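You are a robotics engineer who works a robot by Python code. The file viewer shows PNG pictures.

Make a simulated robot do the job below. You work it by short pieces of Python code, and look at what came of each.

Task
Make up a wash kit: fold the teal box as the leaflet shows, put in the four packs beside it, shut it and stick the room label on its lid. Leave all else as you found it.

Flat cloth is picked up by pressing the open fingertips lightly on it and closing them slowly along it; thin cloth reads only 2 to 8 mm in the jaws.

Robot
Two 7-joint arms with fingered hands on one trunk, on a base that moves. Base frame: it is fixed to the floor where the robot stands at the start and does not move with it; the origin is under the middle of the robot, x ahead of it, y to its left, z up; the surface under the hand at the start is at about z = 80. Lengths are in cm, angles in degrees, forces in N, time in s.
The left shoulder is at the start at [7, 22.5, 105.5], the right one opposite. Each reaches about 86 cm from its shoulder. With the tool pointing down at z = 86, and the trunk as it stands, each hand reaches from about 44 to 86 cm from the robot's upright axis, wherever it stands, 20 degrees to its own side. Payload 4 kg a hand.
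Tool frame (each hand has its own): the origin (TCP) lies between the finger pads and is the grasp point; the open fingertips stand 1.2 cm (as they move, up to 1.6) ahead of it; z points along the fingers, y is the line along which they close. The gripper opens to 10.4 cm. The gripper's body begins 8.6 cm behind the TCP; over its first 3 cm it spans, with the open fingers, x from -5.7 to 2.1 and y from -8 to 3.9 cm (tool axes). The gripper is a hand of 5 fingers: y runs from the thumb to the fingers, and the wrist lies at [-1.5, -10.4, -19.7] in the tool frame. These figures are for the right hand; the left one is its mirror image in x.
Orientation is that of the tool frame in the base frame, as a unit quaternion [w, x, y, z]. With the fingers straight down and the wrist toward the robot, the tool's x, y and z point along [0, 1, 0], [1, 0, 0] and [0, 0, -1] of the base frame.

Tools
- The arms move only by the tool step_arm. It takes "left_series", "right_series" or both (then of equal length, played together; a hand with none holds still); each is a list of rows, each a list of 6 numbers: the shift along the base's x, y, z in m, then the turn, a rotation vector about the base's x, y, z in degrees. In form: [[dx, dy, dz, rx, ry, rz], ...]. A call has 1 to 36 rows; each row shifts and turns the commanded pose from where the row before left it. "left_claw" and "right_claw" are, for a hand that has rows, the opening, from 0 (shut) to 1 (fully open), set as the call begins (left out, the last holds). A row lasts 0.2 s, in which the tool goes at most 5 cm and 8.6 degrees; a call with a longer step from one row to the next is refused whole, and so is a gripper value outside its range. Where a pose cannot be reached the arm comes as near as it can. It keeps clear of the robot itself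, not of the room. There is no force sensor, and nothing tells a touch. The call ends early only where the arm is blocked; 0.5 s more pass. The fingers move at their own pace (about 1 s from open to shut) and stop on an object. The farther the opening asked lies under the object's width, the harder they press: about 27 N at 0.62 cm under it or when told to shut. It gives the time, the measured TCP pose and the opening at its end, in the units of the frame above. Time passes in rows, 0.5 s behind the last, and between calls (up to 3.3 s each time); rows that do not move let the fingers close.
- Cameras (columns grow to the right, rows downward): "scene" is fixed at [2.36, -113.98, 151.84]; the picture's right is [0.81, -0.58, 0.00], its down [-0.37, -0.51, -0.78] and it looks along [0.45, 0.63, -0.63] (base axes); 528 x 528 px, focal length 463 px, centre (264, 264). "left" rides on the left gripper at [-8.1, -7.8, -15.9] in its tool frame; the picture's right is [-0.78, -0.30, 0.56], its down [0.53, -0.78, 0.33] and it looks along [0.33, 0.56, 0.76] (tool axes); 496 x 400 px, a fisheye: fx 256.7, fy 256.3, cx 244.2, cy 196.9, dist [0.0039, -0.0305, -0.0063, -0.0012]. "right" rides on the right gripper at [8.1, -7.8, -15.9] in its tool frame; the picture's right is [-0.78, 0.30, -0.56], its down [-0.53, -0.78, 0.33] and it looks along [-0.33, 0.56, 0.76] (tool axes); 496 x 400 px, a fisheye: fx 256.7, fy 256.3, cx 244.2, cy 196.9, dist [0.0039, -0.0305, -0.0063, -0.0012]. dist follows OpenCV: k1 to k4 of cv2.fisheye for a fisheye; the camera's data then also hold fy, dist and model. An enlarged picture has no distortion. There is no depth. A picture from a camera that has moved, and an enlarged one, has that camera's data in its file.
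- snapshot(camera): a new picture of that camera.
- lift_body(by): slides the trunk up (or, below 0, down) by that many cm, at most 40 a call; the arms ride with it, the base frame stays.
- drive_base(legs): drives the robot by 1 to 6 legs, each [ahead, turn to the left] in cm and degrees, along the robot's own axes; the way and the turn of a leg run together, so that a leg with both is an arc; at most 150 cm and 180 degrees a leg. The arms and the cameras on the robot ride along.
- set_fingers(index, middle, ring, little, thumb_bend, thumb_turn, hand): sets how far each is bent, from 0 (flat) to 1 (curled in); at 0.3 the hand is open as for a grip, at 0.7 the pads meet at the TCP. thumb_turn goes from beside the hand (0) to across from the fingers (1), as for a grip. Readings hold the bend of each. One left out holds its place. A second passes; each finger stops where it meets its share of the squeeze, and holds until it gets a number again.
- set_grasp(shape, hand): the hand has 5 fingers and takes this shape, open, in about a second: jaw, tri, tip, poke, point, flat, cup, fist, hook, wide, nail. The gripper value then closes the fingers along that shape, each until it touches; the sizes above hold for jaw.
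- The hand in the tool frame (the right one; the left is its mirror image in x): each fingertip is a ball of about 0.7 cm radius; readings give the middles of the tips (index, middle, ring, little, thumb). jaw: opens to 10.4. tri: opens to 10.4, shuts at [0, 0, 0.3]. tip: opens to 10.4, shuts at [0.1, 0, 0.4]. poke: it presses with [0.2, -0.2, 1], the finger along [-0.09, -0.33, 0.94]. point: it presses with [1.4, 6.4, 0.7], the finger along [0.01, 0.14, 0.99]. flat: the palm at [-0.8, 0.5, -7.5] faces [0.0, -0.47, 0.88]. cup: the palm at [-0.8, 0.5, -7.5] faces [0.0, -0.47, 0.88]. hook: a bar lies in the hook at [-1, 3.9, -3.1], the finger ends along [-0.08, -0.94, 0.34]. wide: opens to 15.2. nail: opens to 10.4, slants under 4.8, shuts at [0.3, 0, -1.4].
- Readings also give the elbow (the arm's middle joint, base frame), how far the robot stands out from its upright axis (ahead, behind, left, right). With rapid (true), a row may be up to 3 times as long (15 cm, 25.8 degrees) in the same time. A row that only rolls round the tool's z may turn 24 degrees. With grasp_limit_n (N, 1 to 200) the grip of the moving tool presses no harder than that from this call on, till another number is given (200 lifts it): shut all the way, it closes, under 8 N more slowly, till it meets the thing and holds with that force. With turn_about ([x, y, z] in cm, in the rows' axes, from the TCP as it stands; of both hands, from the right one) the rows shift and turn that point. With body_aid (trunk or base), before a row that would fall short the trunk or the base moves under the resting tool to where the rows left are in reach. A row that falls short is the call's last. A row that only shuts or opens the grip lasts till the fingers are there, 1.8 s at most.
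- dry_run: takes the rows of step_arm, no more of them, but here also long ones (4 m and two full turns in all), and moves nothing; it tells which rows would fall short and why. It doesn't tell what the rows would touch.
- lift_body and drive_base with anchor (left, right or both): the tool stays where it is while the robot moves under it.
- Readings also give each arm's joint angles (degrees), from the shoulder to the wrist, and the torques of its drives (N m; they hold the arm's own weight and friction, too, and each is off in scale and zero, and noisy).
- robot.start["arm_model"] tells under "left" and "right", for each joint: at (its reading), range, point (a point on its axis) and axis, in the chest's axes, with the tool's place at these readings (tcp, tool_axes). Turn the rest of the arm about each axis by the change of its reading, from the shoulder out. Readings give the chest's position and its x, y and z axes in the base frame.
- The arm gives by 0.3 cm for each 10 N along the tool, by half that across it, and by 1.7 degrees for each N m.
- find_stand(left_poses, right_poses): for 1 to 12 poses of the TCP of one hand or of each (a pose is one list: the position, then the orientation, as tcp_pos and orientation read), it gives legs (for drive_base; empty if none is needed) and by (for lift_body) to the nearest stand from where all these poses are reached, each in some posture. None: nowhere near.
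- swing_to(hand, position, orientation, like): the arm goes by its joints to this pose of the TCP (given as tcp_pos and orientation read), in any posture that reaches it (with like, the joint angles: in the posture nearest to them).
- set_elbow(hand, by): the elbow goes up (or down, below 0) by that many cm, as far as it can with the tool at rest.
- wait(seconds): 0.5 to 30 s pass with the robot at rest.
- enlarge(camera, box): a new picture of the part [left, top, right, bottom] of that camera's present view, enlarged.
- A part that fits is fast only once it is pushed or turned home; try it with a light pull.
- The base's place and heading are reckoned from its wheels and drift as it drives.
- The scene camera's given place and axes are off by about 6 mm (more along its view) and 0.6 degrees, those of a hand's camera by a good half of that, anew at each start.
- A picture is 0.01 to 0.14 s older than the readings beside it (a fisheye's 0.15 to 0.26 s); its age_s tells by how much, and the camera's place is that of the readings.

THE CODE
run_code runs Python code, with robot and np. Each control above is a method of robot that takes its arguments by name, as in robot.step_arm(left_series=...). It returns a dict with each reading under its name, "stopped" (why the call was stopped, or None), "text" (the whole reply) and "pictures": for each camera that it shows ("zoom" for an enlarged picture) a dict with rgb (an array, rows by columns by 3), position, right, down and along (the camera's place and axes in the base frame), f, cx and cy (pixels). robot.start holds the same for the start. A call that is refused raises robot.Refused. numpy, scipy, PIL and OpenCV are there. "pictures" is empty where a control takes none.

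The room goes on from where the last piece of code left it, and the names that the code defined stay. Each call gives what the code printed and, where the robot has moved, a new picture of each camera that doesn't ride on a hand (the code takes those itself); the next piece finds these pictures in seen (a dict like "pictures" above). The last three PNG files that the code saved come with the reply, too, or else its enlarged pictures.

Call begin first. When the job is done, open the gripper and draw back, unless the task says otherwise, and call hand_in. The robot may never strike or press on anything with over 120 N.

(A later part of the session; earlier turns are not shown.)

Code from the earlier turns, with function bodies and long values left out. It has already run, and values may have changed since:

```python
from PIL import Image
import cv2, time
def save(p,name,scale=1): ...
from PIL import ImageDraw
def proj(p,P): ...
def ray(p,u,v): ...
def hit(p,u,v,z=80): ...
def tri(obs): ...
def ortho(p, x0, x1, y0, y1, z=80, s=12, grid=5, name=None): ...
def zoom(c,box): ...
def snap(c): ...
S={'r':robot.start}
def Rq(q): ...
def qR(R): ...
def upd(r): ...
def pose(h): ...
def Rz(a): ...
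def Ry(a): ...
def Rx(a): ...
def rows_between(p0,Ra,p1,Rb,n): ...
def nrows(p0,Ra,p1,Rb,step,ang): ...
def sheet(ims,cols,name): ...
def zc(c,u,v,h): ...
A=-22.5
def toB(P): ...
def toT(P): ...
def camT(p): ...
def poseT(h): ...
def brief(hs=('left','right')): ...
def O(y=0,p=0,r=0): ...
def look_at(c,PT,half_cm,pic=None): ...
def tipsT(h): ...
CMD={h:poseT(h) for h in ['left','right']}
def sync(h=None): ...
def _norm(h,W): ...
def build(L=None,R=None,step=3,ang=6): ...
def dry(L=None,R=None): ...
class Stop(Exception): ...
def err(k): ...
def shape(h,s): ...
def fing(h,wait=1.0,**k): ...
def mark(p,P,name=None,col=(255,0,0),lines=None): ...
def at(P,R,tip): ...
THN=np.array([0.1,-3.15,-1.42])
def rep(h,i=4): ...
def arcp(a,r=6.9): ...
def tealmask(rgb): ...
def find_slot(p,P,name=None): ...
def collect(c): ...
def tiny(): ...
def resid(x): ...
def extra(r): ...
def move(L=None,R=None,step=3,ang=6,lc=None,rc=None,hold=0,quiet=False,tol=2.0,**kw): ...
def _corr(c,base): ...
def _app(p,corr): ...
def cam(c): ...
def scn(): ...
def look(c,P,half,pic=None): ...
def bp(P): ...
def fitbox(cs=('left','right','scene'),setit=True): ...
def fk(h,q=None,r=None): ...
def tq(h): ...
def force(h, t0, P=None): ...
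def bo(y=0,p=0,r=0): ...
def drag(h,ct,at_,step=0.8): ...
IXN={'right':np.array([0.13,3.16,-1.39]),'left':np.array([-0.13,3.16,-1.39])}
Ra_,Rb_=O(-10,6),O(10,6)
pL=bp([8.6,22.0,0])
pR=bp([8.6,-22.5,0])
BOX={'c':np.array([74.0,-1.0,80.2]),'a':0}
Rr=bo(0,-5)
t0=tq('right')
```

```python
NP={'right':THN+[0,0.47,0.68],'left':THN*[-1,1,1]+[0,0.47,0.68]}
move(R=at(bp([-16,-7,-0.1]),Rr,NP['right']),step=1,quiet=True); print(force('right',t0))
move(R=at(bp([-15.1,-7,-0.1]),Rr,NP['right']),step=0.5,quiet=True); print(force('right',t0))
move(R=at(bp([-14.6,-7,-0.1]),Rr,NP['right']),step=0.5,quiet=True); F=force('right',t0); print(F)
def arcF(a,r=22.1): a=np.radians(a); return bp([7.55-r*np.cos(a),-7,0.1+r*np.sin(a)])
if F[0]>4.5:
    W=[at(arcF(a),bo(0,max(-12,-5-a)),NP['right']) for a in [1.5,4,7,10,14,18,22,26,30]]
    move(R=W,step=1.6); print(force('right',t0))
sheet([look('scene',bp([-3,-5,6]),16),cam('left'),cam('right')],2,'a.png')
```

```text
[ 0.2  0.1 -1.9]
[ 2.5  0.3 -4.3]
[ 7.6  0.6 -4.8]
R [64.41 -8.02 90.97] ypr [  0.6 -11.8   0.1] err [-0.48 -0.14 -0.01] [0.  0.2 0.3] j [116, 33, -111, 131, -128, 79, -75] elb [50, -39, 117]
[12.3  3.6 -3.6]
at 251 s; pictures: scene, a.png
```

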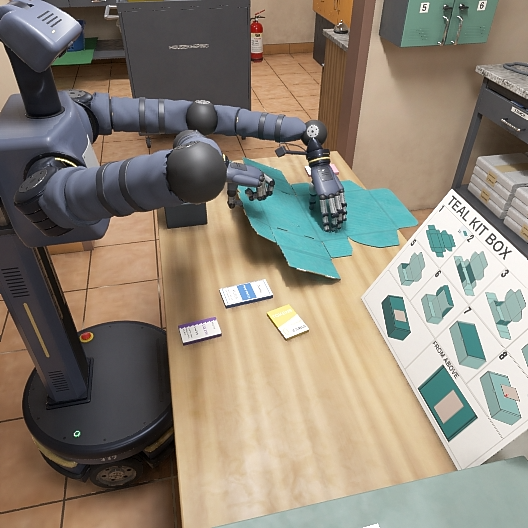

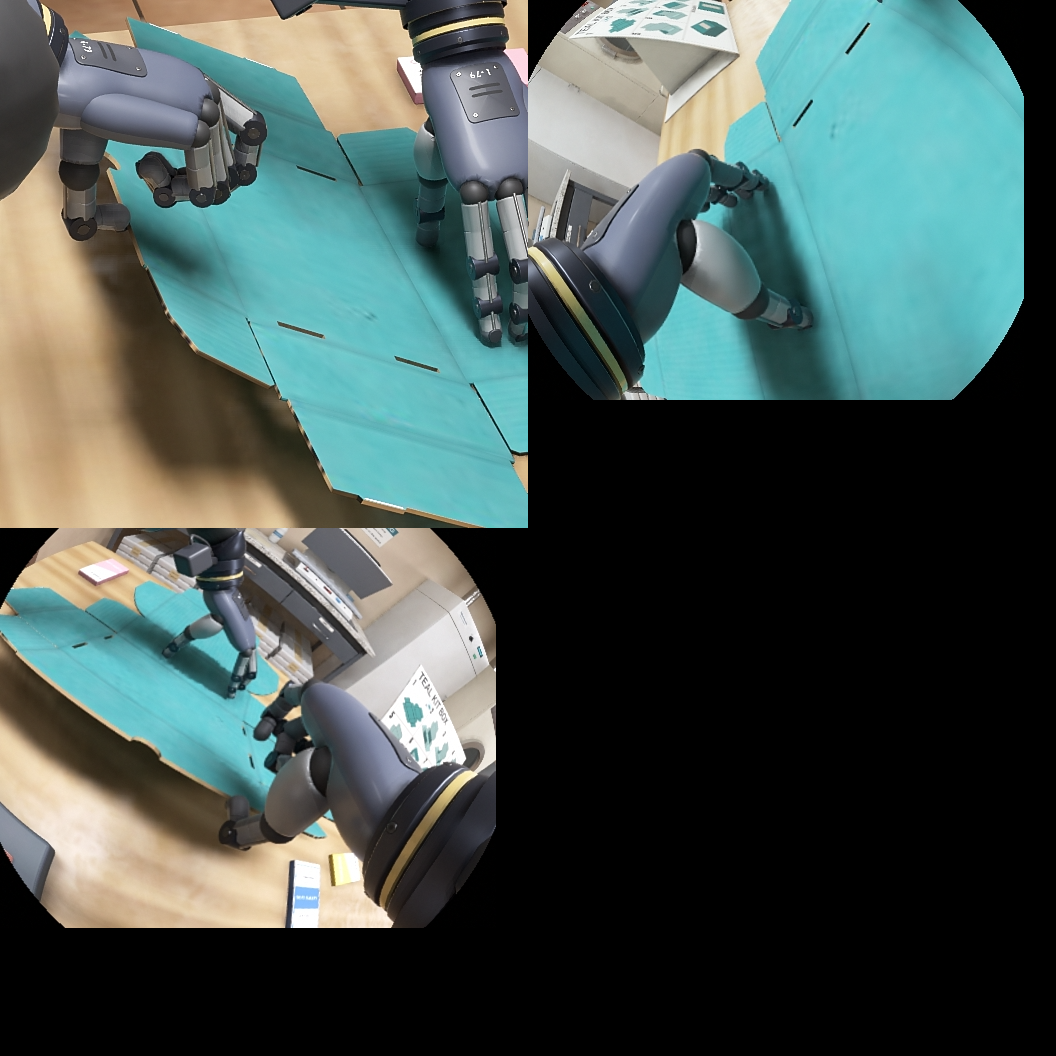

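```python
def E2(ph,ps,y=-7):
    a=np.radians(ph); b=np.radians(ph+ps); return bp([7.55-15.1*np.cos(a)-7.3*np.cos(b),y,0.1+15.1*np.sin(a)+7.3*np.sin(b)])
Rr=bo(0,-12)
move(R=[at(E2(ph,ps),Rr,NP['right']) for ph,ps in [(27,22),(27,35),(26,50),(24,62)]],step=1.0); print(force('right',t0))
sheet([look('scene',bp([-3,-5,6]),16),cam('left'),cam('right')],2,'a.png')
```

```text
R [69.43 -7.88 93.34] ypr [  0.6 -11.9  -0. ] err [-0.29 -0.03 -0.02] [-0.   0.1  0.3] j [116, 33, -110, 122, -124, 74, -84] elb [49, -39, 118]
[ 8.   2.5 -2.9]
at 257 s; pictures: scene, a.png
```

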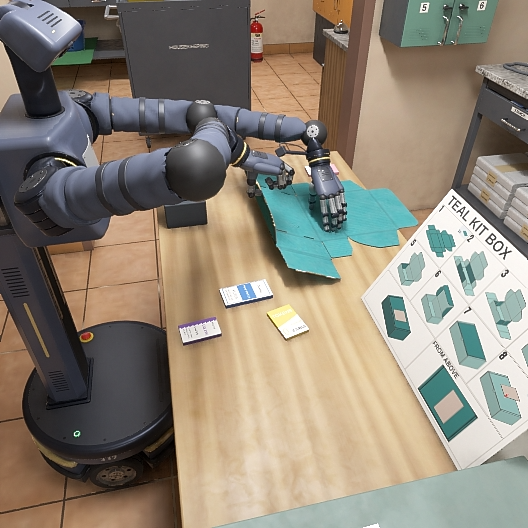

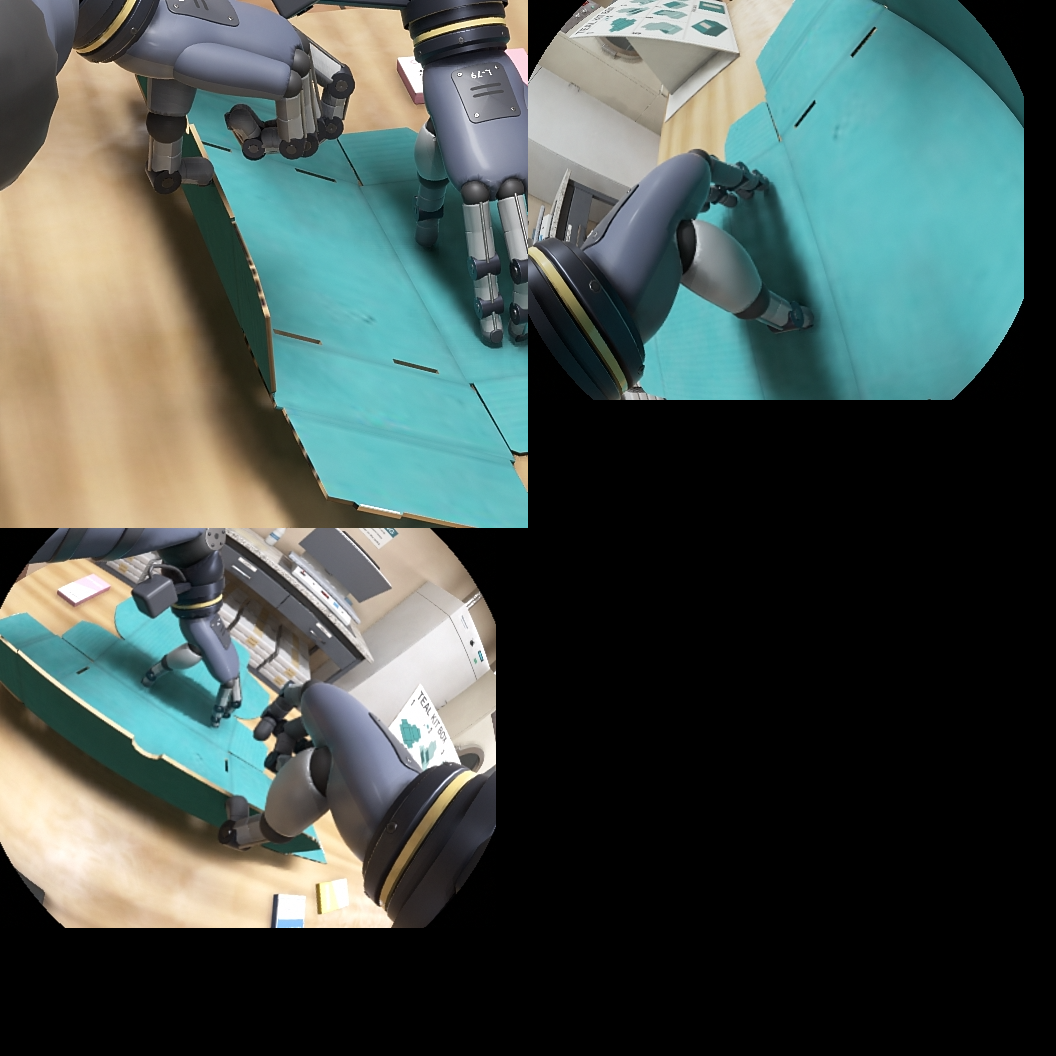

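```python
move(R=[at(E2(ph,ps),Rr,NP['right']) for ph,ps in [(20,75),(14,90),(9,102),(6,112)]],step=1.0); t1=tq('right'); print(force('right',t0))
ims=[look('scene',bp([-3,-5,6]),16)]
P1=CMD['right'][0].copy()
move(R=[(P1+[-1.5,0,1.0],None),(P1+[-3.5,0,2.0],None),(P1+[-7,0,3.0],None)],step=0.8,hold=2); print(force('right',t0))
ims+=[look('scene',bp([-3,-5,6]),16),cam('left'),cam('right')]
sheet(ims,2,'a.png')
```

```text
R [72.45 -7.87 88.2 ] ypr [  0.6 -12.    0.1] err [ 0.01 -0.04  0.24] [0.1 0.  0.3] j [110, 31, -114, 116, -132, 70, -82] elb [51, -38, 115]
[ 5.1  3.1 -0.8]
R [65.42 -7.86 90.79] ypr [  0.4 -12.2   0.1] err [-0.02 -0.03 -0.17] [ 0.1 -0.2  0.1] j [115, 33, -111, 130, -128, 79, -76] elb [50, -39, 117]
[ 2.4  1.1 -1.1]
at 267 s; pictures: scene, a.png
```

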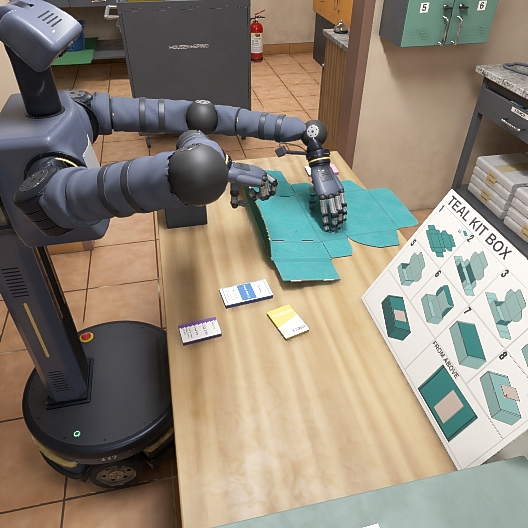

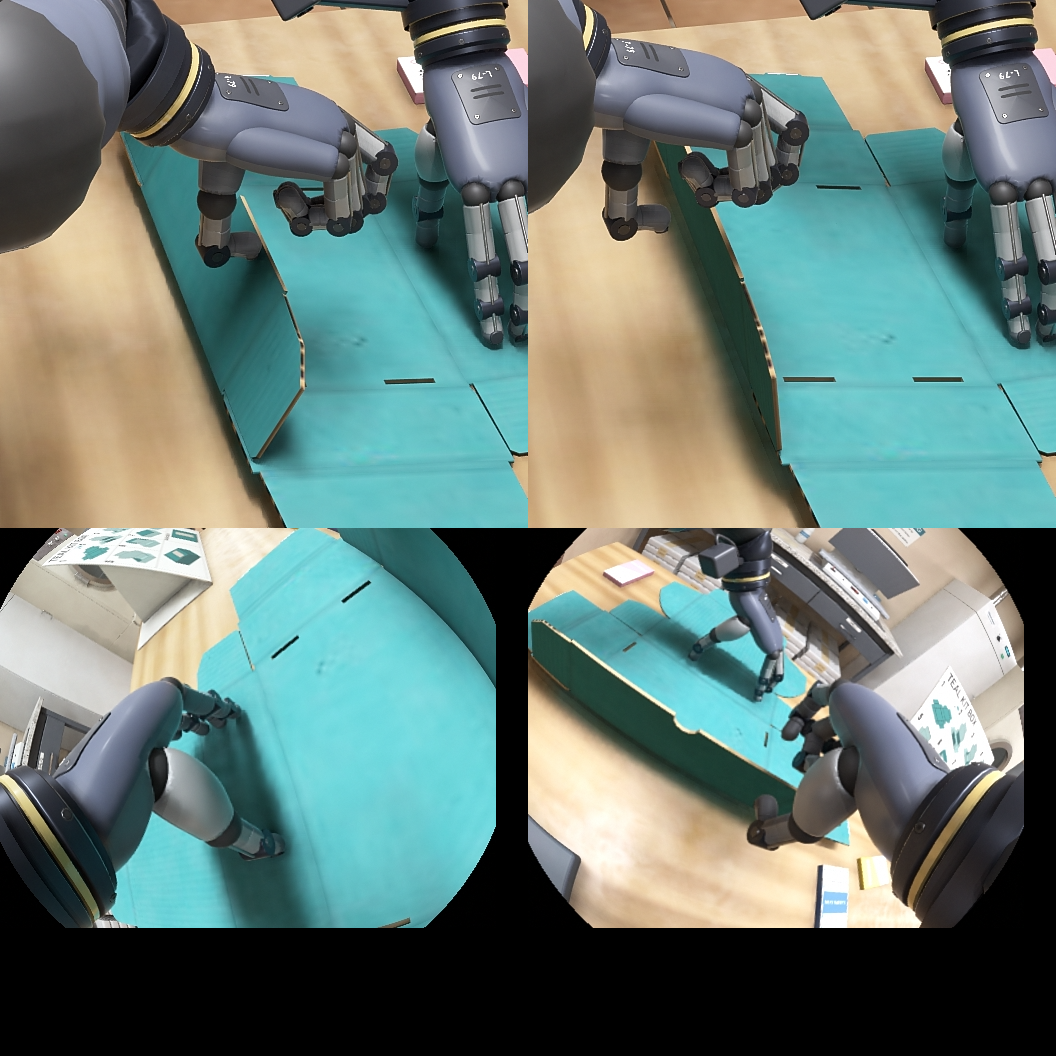

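```python
ANG=dict(tilt=0,F=0,B=0,lid=0,tuck=0,dL=0,dR=0,eFL=0,eFR=0,eBL=0,eBR=0,sL=0,sR=0,bL=0,bR=0,iL=0,iR=0)
def _fr(M,o,axis_dir,out,a):
    # child frame: origin o, e0 along the hinge, e1 outward, e2 the inner face's normal; folded by a
    e0=np.array(axis_dir,float); e1=np.array(out,float); e2=np.array([0,0,1.]); c,s=np.cos(np.radians(a)),np.sin(np.radians(a))
    T=np.eye(4); T[:3,0]=e0; T[:3,1]=c*e1+s*e2; T[:3,2]=-s*e1+c*e2; T[:3,3]=o; return M@T
def frames(a=None):
    a={**ANG,**(a or {})}
    M=np.eye(4); M[:3,:3]=Rz(BOX['a']).as_matrix(); M[:3,3]=bp([0,0,0.13])
    T=np.eye(4); T[:3,:3]=Ry(a['tilt']).as_matrix(); piv=np.array([7.55 if a['tilt']>0 else -7.55,0,0]); T[:3,3]=piv-T[:3,:3]@piv; M=M@T
    F={'floor':M}
    F['F']=_fr(M,[-7.55,0,0],[0,1,0],[-1,0,0],a['F']); F['B']=_fr(M,[7.55,0,0],[0,1,0],[1,0,0],a['B'])
    F['lid']=_fr(F['B'],[0,7.6,0],[1,0,0],[0,1,0],a['lid']); F['tuck']=_fr(F['lid'],[0,14.75,0],[1,0,0],[0,1,0],a['tuck'])
    for s,n in ((1,'L'),(-1,'R')):
        F['eF'+n]=_fr(F['F'],[s*11.6,0,0],[0,1,0],[s,0,0],a['eF'+n]); F['eB'+n]=_fr(F['B'],[s*11.6,0,0],[0,1,0],[s,0,0],a['eB'+n])
        F['d'+n]=_fr(F['lid'],[s*10.85,0,0],[0,1,0],[s,0,0],a['d'+n])
        F['s'+n]=_fr(M,[0,s*11.85,0],[1,0,0],[0,s,0],a['s'+n]); F['b'+n]=_fr(F['s'+n],[0,7.6,0],[1,0,0],[0,1,0],a['b'+n]); F['i'+n]=_fr(F['b'+n],[0,0.65,0],[1,0,0],[0,1,0],a['i'+n])
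    return F
EAR=[(0.3,0),(0.25,7.0),(0.5,7.25),(5.7,7.25),(7.0,4.6),(7.3,0)]
DUST=[(0.1,0),(0.5,1.3),(1.6,2.9),(3.6,4.8),(6.4,6.5),(11.8,6.55),(14.0,0)]
POLY={'floor':[(-7.55,-11.85),(-7.55,11.85),(7.55,11.85),(7.55,-11.85),(-7.55,-11.85)],
 'F':[(-11.6,0),(-11.6,7.5),(-1.1,7.5),(-0.8,6.75),(0,6.4),(0.8,6.75),(1.1,7.5),(11.6,7.5),(11.6,0)],'B':[(-11.6,0),(-11.6,7.6),(11.6,7.6),(11.6,0)],
 'lid':[(-10.9,0),(-10.9,14.75),(10.9,14.75),(10.9,0)],'tuck':[(-10.4,0),(-10.4,4.9),(-9.8,6.2),(-8.4,6.8),(8.4,6.8),(9.8,6.2),(10.4,4.9),(10.4,0)]}
for n in 'LR':
    POLY['eF'+n]=EAR; POLY['eB'+n]=EAR; POLY['d'+n]=DUST
    POLY['s'+n]=[(-7.7,0),(-7.7,7.6),(7.7,7.6),(7.7,0)]; POLY['b'+n]=[(-7.35,0),(-7.35,.65),(7.35,.65),(7.35,0)]; POLY['i'+n]=[(-7.35,0),(-7.0,7.2),(7.0,7.2),(7.35,0)]
def pp(n,P,a=None,F=None):
    F=F or frames(a); P=np.atleast_2d(np.array(P,float))
    if P.shape[1]==2: P=np.c_[P,np.zeros(len(P))]
    o=P@F[n][:3,:3].T+F[n][:3,3]; return o[0] if len(o)==1 else o
def dense(poly,d=0.5):
    o=[]
    for a,b in zip(poly[:-1],poly[1:]):
        n=max(1,int(np.hypot(a[0]-b[0],a[1]-b[1])/d)); o+=[np.array(a)+(np.array(b)-a)*t/n for t in range(n)]
    return np.array(o+[np.array(poly[-1])])
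def over(p,a=None,only=None,scale=1,pts=None):
    im=Image.fromarray(np.asarray(p['rgb']).astype(np.uint8))
    if scale!=1: im=im.resize((int(im.width*scale),int(im.height*scale)),Image.LANCZOS)
    d=ImageDraw.Draw(im); F=frames(a)
    for n in (only if only is not None else POLY):
        for u,v in proj(p,pp(n,dense(POLY[n]),F=F))*scale:
            if u>-500: d.rectangle([u-.5,v-.5,u+.5,v+.5],fill=(255,0,0) if n[0] not in 'ed' else (255,0,255))
    if pts is not None:
        for u,v in proj(p,pts)*scale: d.ellipse([u-3,v-3,u+3,v+3],outline=(255,255,0))
    return im
def edgemap(p):
    if 'em' not in p:
        a=cv2.GaussianBlur(np.asarray(p['rgb']).astype(np.float32),(0,0),1.2)
        g=np.sqrt((cv2.Sobel(a,cv2.CV_32F,1,0)**2+cv2.Sobel(a,cv2.CV_32F,0,1)**2).sum(2))
        near=cv2.dilate(tealmask(p['rgb']).astype(np.uint8),np.ones((9,9)))
        p['em']=cv2.GaussianBlur(np.minimum(g,90)*near,(0,0),1.5)
    return p['em']
def score(pics,parts,a):
    F=frames(a); s=0
    for p in pics:
        em=edgemap(p)
        for n in parts:
            uv=proj(p,pp(n,dense(POLY[n],0.4),F=F)).astype(np.float32)-0.5
            s+=cv2.remap(em,uv[:,:1].copy(),uv[:,1:].copy(),cv2.INTER_LINEAR).sum()
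    return s
def scan(pics,key,lo,hi,parts=None,st=1):
    v=np.arange(lo,hi+.01,st); s=np.array([score(pics,parts or [key],{key:t}) for t in v]); ANG[key]=float(v[s.argmax()]); return ANG[key]
pics=[look('scene',bp([-3,-5,6]),18),cam('right'),cam('left')]
ANG['F']=70
best=max(((score(pics,['F','eFR','eFL','sR','iR'],dict(tilt=t,F=f)),t,f) for t in np.arange(0,20,1.) for f in np.arange(55,100,1.5))); print(best)
ANG['tilt'],ANG['F']=best[1:]; ANG['B']=best[1]
sheet([over(p) for p in pics],2,'a.png')
```

```text
(np.float32(28778.453), np.float64(11.0), np.float64(74.5))
at 270 s; pictures: a.png
```

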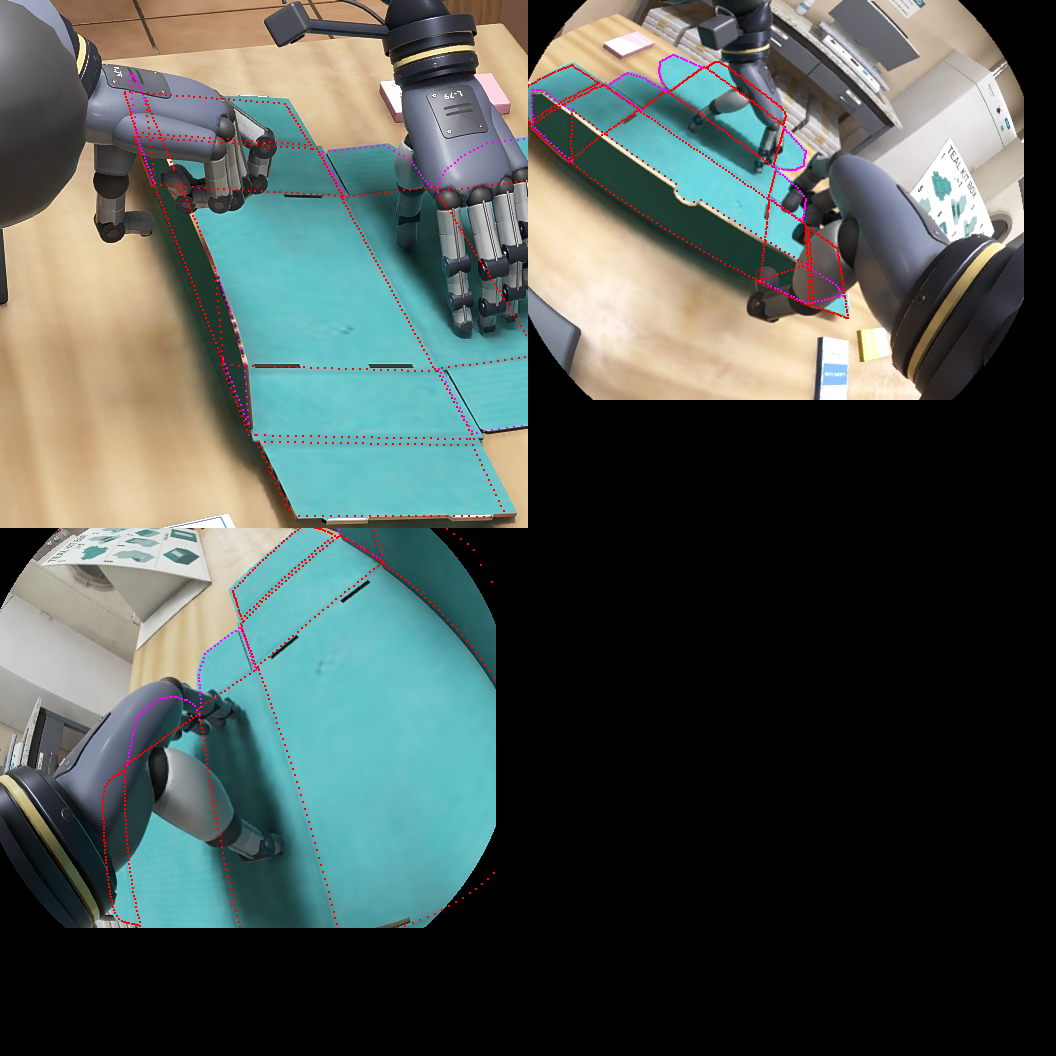

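```python
MCP=np.array([[0.75,3.0,-7.9],[-1.1,3.35,-8.2],[-2.8,2.85,-8.6],[-4.3,1.9,-8.8]]); FL=np.array([[4.3,2.6,1.7],[4.9,2.9,1.8],[4.8,2.8,1.8],[4.1,2.1,1.7]])
CMC=np.array([0.7,-3.1,-9.3]); TL=np.array([3.9,3.7,2.35])
def chain(base,tip,L,out,k=(1,0.75)):
    d=tip-base; D=np.linalg.norm(d); e=d/D; n=out-e*(out@e); n/=np.linalg.norm(n)
    qs=np.linspace(0,2.0,81); a1=k[0]*qs; a2=a1+k[1]*qs
    X=L[0]+L[1]*np.cos(a1)+L[2]*np.cos(a2); Y=-L[1]*np.sin(a1)-L[2]*np.sin(a2); i=np.abs(np.hypot(X,Y)-D).argmin()
    th=-np.arctan2(Y[i],X[i]); sc=D/np.hypot(X[i],Y[i])
    p1=base+sc*L[0]*(np.cos(th)*e+np.sin(th)*n); p2=p1+sc*L[1]*(np.cos(th-a1[i])*e+np.sin(th-a1[i])*n)
    return [base,p1,p2,tip]
def handmodel(h,tips):
    m=np.array([1,1,1] if h=='right' else [-1,1,1]); tips=np.array(tips)*m; C=[]
    for i,nm in enumerate(['ix','mid','ring','lit']):
        e=tips[i]-MCP[i]; c=chain(MCP[i],tips[i],FL[i],np.array([0,e[2],-e[1]]))
        C+=[(nm+'1',c[0],c[1],.85),(nm+'2',c[1],c[2],.8),(nm+'3',c[2],c[3],.75),('palm',MCP[i]+[0,-.6,-.5],np.array([MCP[i][0]*.7-.3,-3.3,-12.0]),1.35)]
    c=chain(CMC,tips[4],TL,np.array([0.1,-1,0.3]),(0.25,1.0))
    C+=[('th1',c[0],c[1],1.5),('th2',c[1],c[2],.9),('th3',c[2],c[3],.78)]
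    for a in np.arange(0,360,45):
        o=3.0*(np.cos(np.radians(a))*np.array([1,0,0])+np.sin(np.radians(a))*np.array([0,.8,-.6]))
        C.append(('cuff',np.array([-1.5,-5.4,-13.0])+o,np.array([-1.5,-7.2,-15.4])+o,1.3))
    C+=[('wrist',np.array([-1.5,-8.5,-17.2]),np.array([-1.5,-10.4,-19.7]),3.8),('cam',np.array([8.4,-8.3,-16.6]),np.array([8.7,-8.8,-17.3]),2.4),('cam',np.array([2,-7.5,-16]),np.array([8,-8.8,-17.3]),0.9)]
    return [(n,a*m,b*m,r) for n,a,b,r in C]
def elbow_for(h,wr):
    pts,_,_,_=fk(h); sh=pts[1]; el=pts[3]; l1=np.linalg.norm(el-sh); l2=np.linalg.norm(pts[5]-el)
    d=wr-sh; D=np.linalg.norm(d); e=d/D; a=min((l1*l1-l2*l2+D*D)/(2*D),l1); rr=np.sqrt(max(l1*l1-a*a,0))
    e0=(pts[5]-sh)/np.linalg.norm(pts[5]-sh); n=(el-sh)-e0*((el-sh)@e0); n=n-e*(n@e); n/=np.linalg.norm(n)
    return sh,sh+a*e+rr*n,D
def spheres(h,ps=None,tips=None,arm=True):
    p,R=ps or poseT(h); C=handmodel(h,S['r'][h+'_fingertips'] if tips is None else tips)
    C=[(n,p+R.apply(a),p+R.apply(b),r) for n,a,b,r in C]
    if arm:
        wr=p+R.apply([-1.5 if h=='right' else 1.5,-10.4,-19.7]); sh,el,D=elbow_for(h,wr)
        C+=[('fore',wr,el,4.2),('upper',el,sh,5.2)]
    N=[];P=[];Rr=[]
    for n,a,b,r in C:
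        k=max(2,int(np.linalg.norm(b-a)/(0.6*r))+1)
        for t in np.linspace(0,1,k): N.append(n);P.append(a+(b-a)*t);Rr.append(r)
    return np.array(N),np.array(P),np.array(Rr)
def poly_d(Q,poly):
    V=np.array(poly,float); W=np.roll(V,-1,0); E=W-V; L2=np.maximum((E**2).sum(1),1e-9)
    t=np.clip(((Q[:,None,:2]-V)*E).sum(2)/L2,0,1); d=np.linalg.norm(Q[:,None,:2]-(V+t[...,None]*E),axis=2).min(1)
    x,y=Q[:,0,None],Q[:,1,None]; ins=(((V[:,1]>y)!=(W[:,1]>y))&(x<E[:,0]*(y-V[:,1])/np.where(E[:,1]==0,1e-9,E[:,1])+V[:,0])).sum(1)%2==1
    return np.hypot(np.where(ins,0,d),Q[:,2])
OBST={'disp':([42.5,0.5,80],[54.8,14,87.3]),'label':([38,3,86],[52,11.5,87.5]),'blue':([52.5,-32,80],[65,-24.5,82]),'yellow':([61.5,-44.5,80],[69.5,-34,81.8]),'purple':([43,-43,80],[52.5,-35,81.8]),'pink':([88.5,21,80],[100,28.5,82]),
      'leaf1':([83.5,-77,80],[104,-34,88]),'leaf2':([86,-77,88],[101,-34,98]),'leaf3':([89.5,-77,98],[99,-34,113]),'table':([40.7,-80,70],[103.5,37.5,80])}
def clear(h,ps=None,tips=None,a=None,other=None,thr=1.0,skip=()):
    N,P,Rr=spheres(h,ps,tips); F=frames(a); out=[]
    def add(nm,d):
        for part in dict.fromkeys(N[d<thr]): out.append((round(float(d[N==part].min()),1),str(part),nm))
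    for n in POLY:
        if n in skip: continue
        Q=(P-F[n][:3,3])@F[n][:3,:3]; add(n,poly_d(Q,POLY[n])-Rr-0.12)
    for n,(lo,hi) in OBST.items():
        if n in skip: continue
        add(n,np.linalg.norm(np.maximum(np.maximum(np.array(lo)-P,P-np.array(hi)),0),axis=1)-Rr)
    if other is not None:
        N2,P2,R2=other; D=np.linalg.norm(P[:,None]-P2[None],axis=2)-Rr[:,None]-R2[None]
        i,j=np.unravel_index(D.argmin(),D.shape)
        if D[i,j]<thr+2: out.append((round(float(D[i,j]),1),str(N[i]),'other-'+N2[j]))
    return ' '.join('%s/%s:%.1f'%(p_,n_,d_) for d_,p_,n_ in sorted(out)[:9])
def drawhand(im,p,h,ps=None,tips=None,scale=1):
    N,P,Rr=spheres(h,ps,tips); d=ImageDraw.Draw(im)
    for (u,v),Pk,r in zip(proj(p,P)*scale,P,Rr):
        q=r/np.linalg.norm(Pk-p['position'])*p['f']*scale
        if u>-500: d.ellipse([u-q,v-q,u+q,v+q],outline=(255,255,0))
    return im
p1=look('scene',poseT('right')[0]+[-3,0,9],17); p2=look('right',poseT('left')[0]+[0,3,9],15)
sheet([drawhand(over(p1,only=[],scale=1.5),p1,'right',scale=1.5),drawhand(over(p2,only=[],scale=1.5),p2,'left',scale=1.5)],2,'a.png')
print(clear('left'),'|',clear('right',other=spheres('left')))
```

```text
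th3/B:-0.1 mid3/B:0.0 ix3/B:0.1 th3/table:0.1 mid3/table:0.3 ix3/table:0.4 ring3/B:0.4 ring3/table:0.7 ring3/lid:0.9 |
at 273 s; pictures: a.png
```

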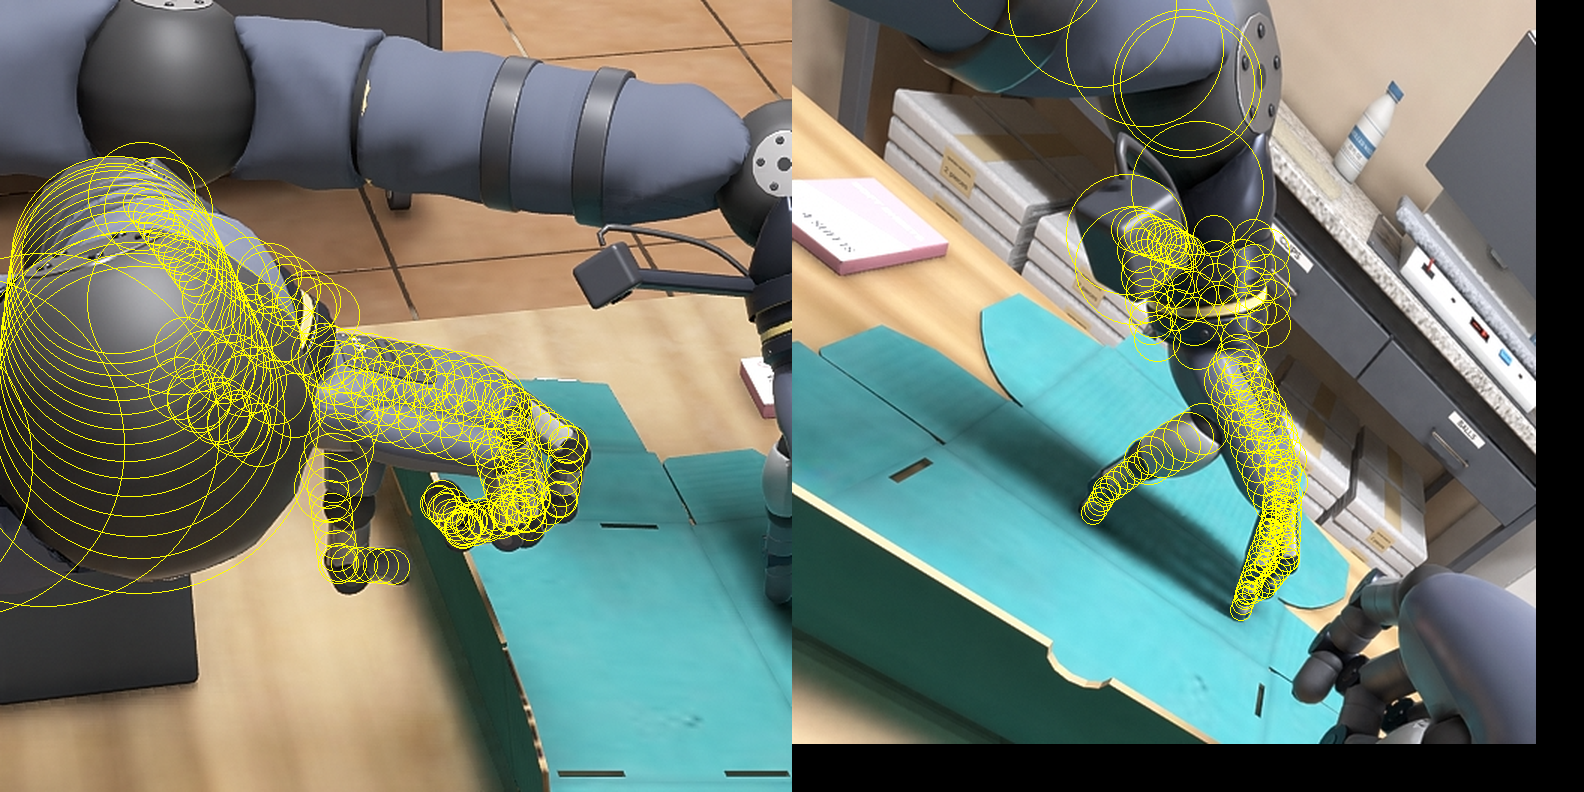

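```python
move(R=at(bp([-14,-9,11]),bo(0,-5),THN),L=(bp([10.5,-2,6]),None),step=1.5,quiet=True)
move(L=(bp([4.0,3,5]),None),step=2,quiet=True)
move(L=(bp([4.0,3,0.3]),None),step=1,hold=2)
ANG['tilt']=0
fitbox()
pics=[look('scene',bp([8,-3,5]),22),cam('right'),cam('left')]
print(scan(pics,'F',55,100,['F','eFR','eFL']),scan(pics,'B',0,25,['lid','dR','dL','eBR','tuck'],0.5))
sheet([over(p) for p in pics],2,'a.png')
```

```text
L [77.5   2.21 81.21] ypr [-84.5  -1.4   0.4] err [-0.13 -0.09  0.91] [-1.4 -0.6  0.1] j [84, 23, -88, 68, 113, -59, -48] elb [55, 33, 102]
box [73.96 -0.88] 0.5 n 7 res 0.3
75.0 9.0
at 280 s; pictures: scene, a.png
```

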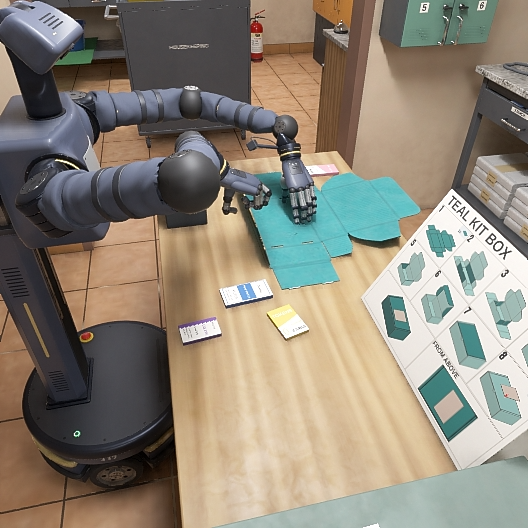

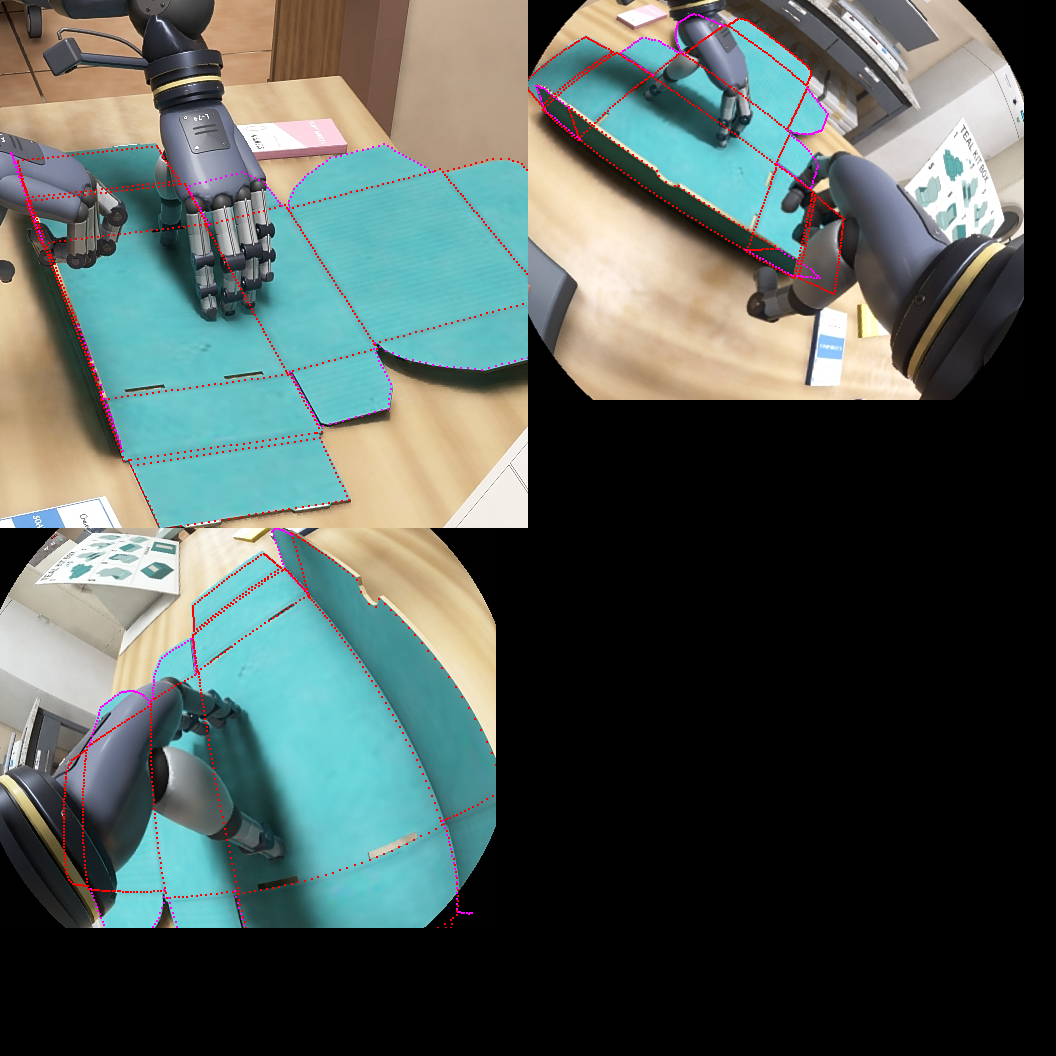

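```python
Rr=bo(0,-5)
def pF(a,r=6.6): return at(pp('F',[-9,r,-1.0],{'F':a}),Rr,THN)
oth=spheres('left')
for a in [65,90,110,130]: print(a,clear('right',pF(a),a={'F':max(a,75)},other=oth))
move(R=[at(bp([-12,-9,10]),Rr,THN),pF(65)],step=2,quiet=True); t0=tq('right')
move(R=[pF(a) for a in [75,85,95,105,115,123,130]],step=1.2,hold=1); print(force('right',t0))
pics=[look('scene',bp([-4,-5,4]),14),cam('right'),cam('left')]
print('bent',scan(pics,'F',110,145,['F','eFR','eFL'])); ims=[over(pics[0],only=['F','eFR','floor'])]
move(R=[pF(a) for a in [120,110,100,90,80,68]],step=1.5,hold=2,quiet=True)
pics=[look('scene',bp([-4,-5,4]),14),cam('right'),cam('left')]
print('rest',scan(pics,'F',60,110,['F','eFR','eFL'])); ims+=[over(pics[0],only=['F','eFR','floor'])]
sheet(ims,2,'a.png')
```

```text
65 ring2/F:0.6 ring2/eFR:0.7 ring3/F:0.7 mid2/F:0.8 mid3/F:0.8 ring3/eFR:0.8
90 th3/F:0.2
110 th3/F:0.2
130 th3/F:0.1
R [72.93 -9.99 84.83] ypr [ 0.4 -5.1 -0.2] err [-0.29 -0.01  0.14] [-0.2 -0.1 -0.1] j [107, 33, -115, 112, -127, 65, -89] elb [51, -39, 113]
[5.2 0.9 1. ]
bent 130.0
rest 87.0
at 290 s; pictures: scene, a.png
```

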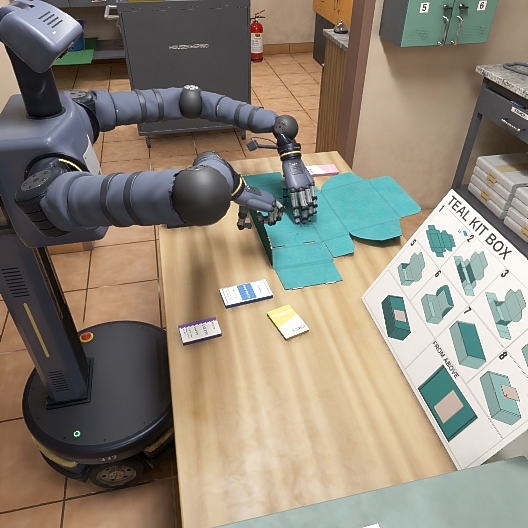

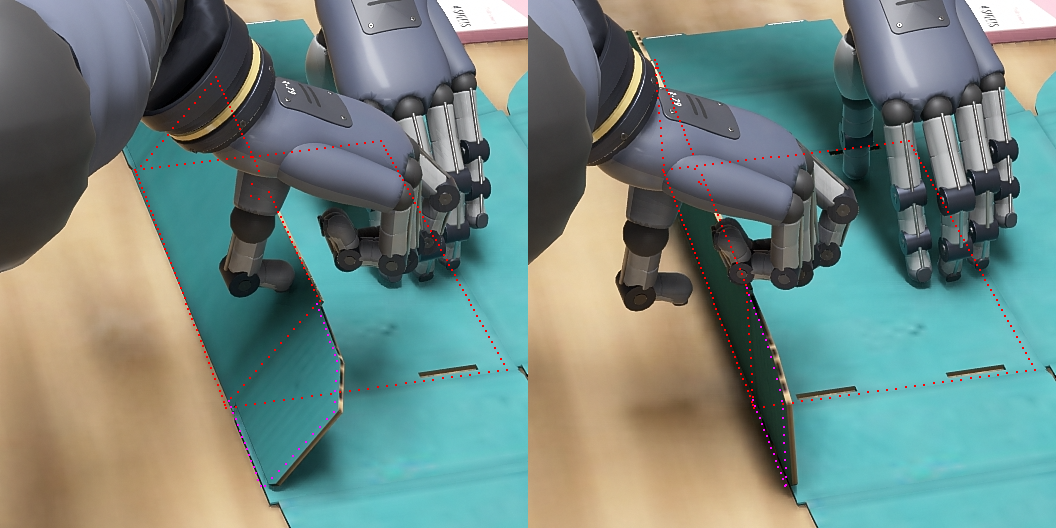

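```python
move(R=at(bp([-12,-12,13]),Rr,THN),step=2,quiet=True)
move(R=(bp([-3,-26,14]),bo(40,-5)),quiet=True)
shape('right','flat'); fing('right',thumb_bend=0,thumb_turn=0,wait=2)
FLAT=np.array(S['r']['right_fingertips'])
def contact_n(h,name,s,r,R,tip,a,parts,tips=None,lo=-7,hi=0.0):
    F=frames(a)
    for n in np.arange(hi,lo,-0.05):
        ps=at(pp(name,[s,r,n],F=F),R,tip); N,P,Rr_=spheres(h,ps,tips,arm=False)
        if min((poly_d((P-F[k][:3,3])@F[k][:3,:3],POLY[k])-Rr_-0.12).min() for k in parts)>0 : return n,ps
    return None,None
for yaw,pit in [(55,-15),(65,-20)]:
  R_=bo(yaw,pit)
  for th in [15,25,40,60,80,100]:
    n,ps=contact_n('right','lid',-10.3,3.0,R_,FLAT[0],{'B':th},['lid','dR'])
    print(yaw,th,None if n is None else (round(n,1),np.round(ps[0]+R_.apply(FLAT[0]),1),round(elbow_for('right',ps[0]+R_.apply([-1.5,-10.4,-19.7]))[2],1),clear('right',ps,a={'B':th},thr=0.6)))
tiny()
```

```text
NOTE ['right hand out of reach, approached as far as the arm can: row 7 (row 7: joint 7 at its end (1 is at the shoulder); short by 2.0 cm and 5.0 degrees)']
R [ 70.37 -25.1   93.89] ypr [35.6 -5.   0. ] err [-0.82  1.8  -0.11] [-0.   0.  -4.9] j [116, 67, -109, 110, -84, 50, -173] elb [37, -52, 111]
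Traceback (most recent call last):
  File "code49", line 3, in <module>
    move(R=(bp([-3,-26,14]),bo(40,-5)),quiet=True)
    ~~~~^^^^^^^^^^^^^^^^^^^^^^^^^^^^^^^^^^^^^^^^^^
  File "code31", line 25, in move
    raise Stop('move did not arrive')
Stop: move did not arrive
at 296 s; pictures: scene
```

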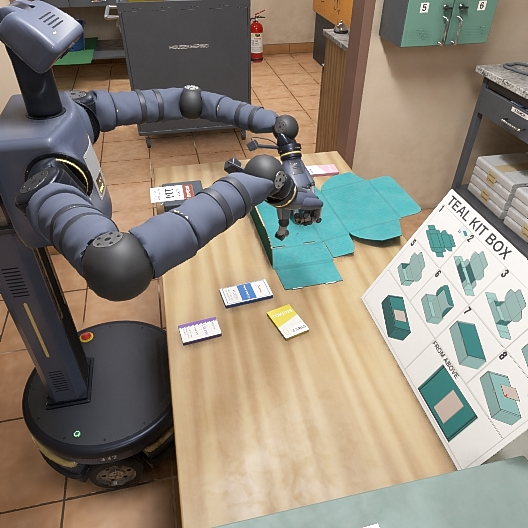

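```python
move(R=([62,-42,108],O(0)),quiet=True)
q=np.array(S['r']['right_joint angles']); print(q)
like=q.copy(); like[4]+=180; like[5]*=-1; like[6]+=180
r=upd(robot.swing_to(hand='right',position=[float(v) for v in toB([62,-42,108])],orientation=qR(Rz(A)*O(0)),like=[float(v) for v in like])); print(extra(r)); sync('right'); brief()
```

```text
[ 134.1   81.6  -96.7  106.7  -88.9   89.8 -155.3]
[]
L pos [77.73  2.12 81.23] ypr [-84.3  -1.4   0.7] w 9.29 j [84, 23, -88, 68, 112, -58, -48] elb [55.0, 33.0, 103.0]
R pos [ 62.   -42.11 108.03] ypr [-0.1  0.1  0.1] w 4.73 j [126, 82, -88, 107, 90, -91, 25] elb [29.0, -55.0, 110.0]
at 306 s; pictures: scene
```

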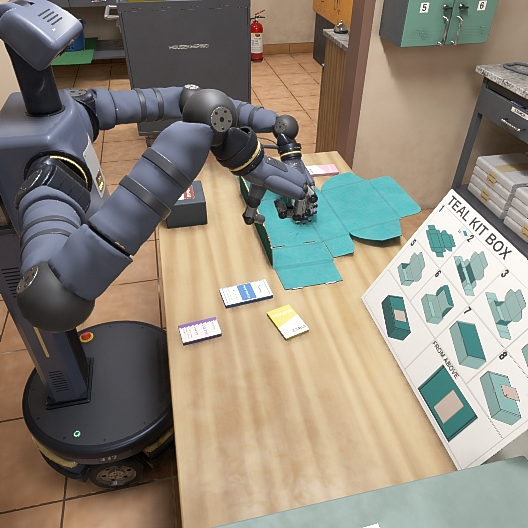

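```python
move(R=(bp([-3,-28,14]),bo(45,-10)))
shape('right','flat'); fing('right',thumb_bend=0,thumb_turn=0,wait=2)
FLAT=np.array(S['r']['right_fingertips'])
def contact_n(h,name,s,r,R,tip,a,parts,tips=None,lo=-7,hi=0.0):
    F=frames(a); ps0=at(pp(name,[s,r,0],F=F),R,tip); N,P0,Rr_=spheres(h,ps0,tips,arm=False); nn=F[name][:3,2]
    for n in np.arange(hi,lo,-0.05):
        P=P0+nn*n
        if min((poly_d((P-F[k][:3,3])@F[k][:3,:3],POLY[k])-Rr_-0.12).min() for k in parts)>0 : return n,(ps0[0]+nn*n,R)
    return None,None
def wristD(h,ps): return round(elbow_for(h,ps[0]+ps[1].apply([-1.5 if h=='right' else 1.5,-10.4,-19.7]))[2],1)
for yaw,pit in [(55,-15),(65,-20)]:
  R_=bo(yaw,pit)
  for th in [15,25,40,60,80,100]:
    n,ps=contact_n('right','lid',-10.3,3.0,R_,FLAT[0],{'B':th},['lid','dR'])
    print(yaw,th,None if n is None else (round(n,1),np.round(ps[0]+R_.apply(FLAT[0]),1),wristD('right',ps),clear('right',ps,a={'B':th},thr=0.6)))
tiny()
```

```text
R [ 71.36 -28.84  93.99] ypr [ 45.6 -10.   -0.3] err [ 0.15  0.06 -0.01] [-0.2 -0.2  0.1] j [108, 72, -101, 102, 112, -50, -21] elb [35, -53, 108]
right flat [[1.28, 9.63, -2.5], [-1.06, 10.76, -1.96], [-3.2, 9.69, -2.43], [-5.49, 7.63, -3.6], [4.19, 5.7, -4.71]]
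right [0.0, 0.0, 0.01, 0.0, 0.0, 0.02] [[1.28, 9.63, -2.5], [-1.06, 10.76, -1.96], [-3.2, 9.69, -2.43], [-5.49, 7.63, -3.6], [10.78, -4.51, -8.99]]
55 15 (np.float64(-3.7), array([ 92.8, -11. ,  79.3]), np.float64(60.8), 'ix3/table:-0.8 lit3/table:-0.8 mid2/table:-0.8 mid3/table:-0.8 ring3/table:-0.8 ix2/table:-0.6 fore/leaf1:-0.4 ring2/table:-0.3 ix1/dR:0.0')
55 25 (np.float64(-4.2), array([ 93. , -11. ,  80.8]), np.float64(60.6), 'mid3/table:-0.1 ix1/dR:0.0 ring3/table:0.0 ix3/table:0.1 mid1/dR:0.2 fore/leaf2:0.4 ix2/dR:0.5 ring1/dR:0.5 mid2/table:0.6')
55 40 (np.float64(-4.9), array([ 92.9, -11. ,  83.2]), np.float64(60.1), 'ix1/dR:0.0 fore/leaf2:0.5 mid1/dR:0.6')
55 60 (np.float64(-6.2), array([ 92.3, -11. ,  86.2]), np.float64(59.1), 'palm/dR:0.0 ix1/dR:0.4')
55 80 (np.float64(-6.6), array([ 90. , -11. ,  89.4]), np.float64(56.5), 'palm/dR:0.0')
55 100 (np.float64(-5.2), array([ 84.9, -11.1,  91.5]), np.float64(51.4), 'palm/dR:0.0')
65 15 (np.float64(-3.2), array([ 92.7, -11. ,  79.8]), np.float64(64.8), 'fore/leaf2:-3.2 fore/leaf1:-3.1 wrist/leaf2:-2.8 wrist/leaf1:-2.7 ix3/table:-0.8 mid3/table:-0.8 ring3/table:-0.8 lit3/table:-0.6 mid2/table:-0.5')
65 25 (np.float64(-3.4), array([ 92.7, -11. ,  81.5]), np.float64(64.4), 'fore/leaf2:-3.2 wrist/leaf2:-2.8 wrist/leaf1:-1.7 fore/leaf1:-1.4 ix1/dR:0.0 cuff/leaf1:0.2 mid1/dR:0.3 ix2/dR:0.4 ring1/dR:0.6')
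65 40 (np.float64(-3.8), array([ 92.2, -11. ,  84. ]), np.float64(63.5), 'fore/leaf2:-2.7 wrist/leaf2:-2.3 ix1/dR:0.0 cuff/leaf2:0.2 wrist/leaf1:0.2 cuff/leaf1:0.3')
65 60 (np.float64(-4.1), array([ 90.5, -11. ,  87.3]), np.float64(61.2), 'wrist/leaf2:-1.0 fore/leaf2:-0.9 ix1/dR:0.0 cuff/leaf2:0.2')
65 80 (np.float64(-3.9), array([ 87.3, -11.1,  89.9]), np.float64(57.8), 'ix1/dR:0.0 palm/dR:0.0')
65 100 (np.float64(-3.6), array([ 83.3, -11.1,  91.2]), np.float64(53.8), 'palm/dR:0.0 ix1/dR:0.3')
at 317 s; pictures: scene, t.png
```

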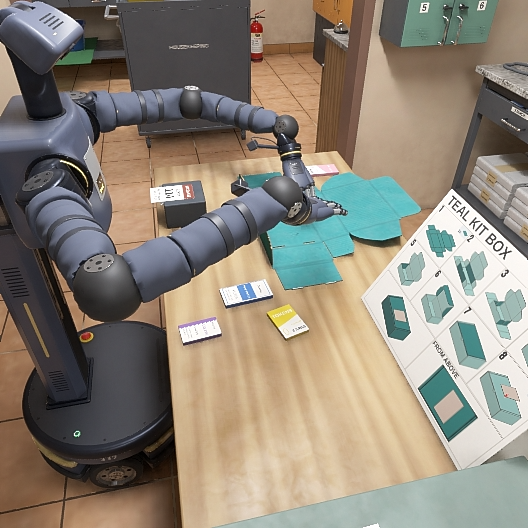

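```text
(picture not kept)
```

```python
move(L=(bp([3,3,12]),None),step=2,quiet=True)
move(L=(bp([0,30,16]),bo(-50,-10)),quiet=True)
shape('left','flat'); fing('left',thumb_bend=0,thumb_turn=0,wait=2); shape('right','jaw')
FLATL=np.array(S['r']['left_fingertips'])
pl=cam('left'); pr=cam('right')
sheet([look('left',[94,25,81],8,pl),look('scene',[94,25,81],8),look('scene',[93,-35.5,100],15),pr],2,'a.png')
zs=look('scene',[94,25,81],8); ortho(zs,85,104,17,33,z=81.5,s=25,grid=2,name='b.png')
p=scn(); d=ray(p,453,189); print(p['position']+d*(-35.5-p['position'][1])/d[1], hit(p,362,299))
```

```text
left flat [[-1.05, 9.41, -2.13], [1.14, 10.59, -1.94], [3.4, 9.73, -2.36], [5.45, 7.62, -3.81], [-4.11, 5.64, -4.68]]
left [0.01, 0.0, 0.0, 0.0, 0.0, 0.04] [[-1.05, 9.41, -2.13], [1.14, 10.59, -1.94], [3.4, 9.73, -2.36], [5.45, 7.62, -3.81], [-10.66, -4.61, -8.98]]
right jaw [[0.54, 5.88, 0.31], [-1.09, 5.85, 0.44], [-2.87, 5.97, 0.02], [-4.29, 5.65, -1.88], [-0.01, -6.03, 0.11]]
[ 98.74907908 -35.5        106.74387585] [ 84.09354824 -35.07137527  80.        ]
at 335 s; pictures: scene, a.png, b.png
```

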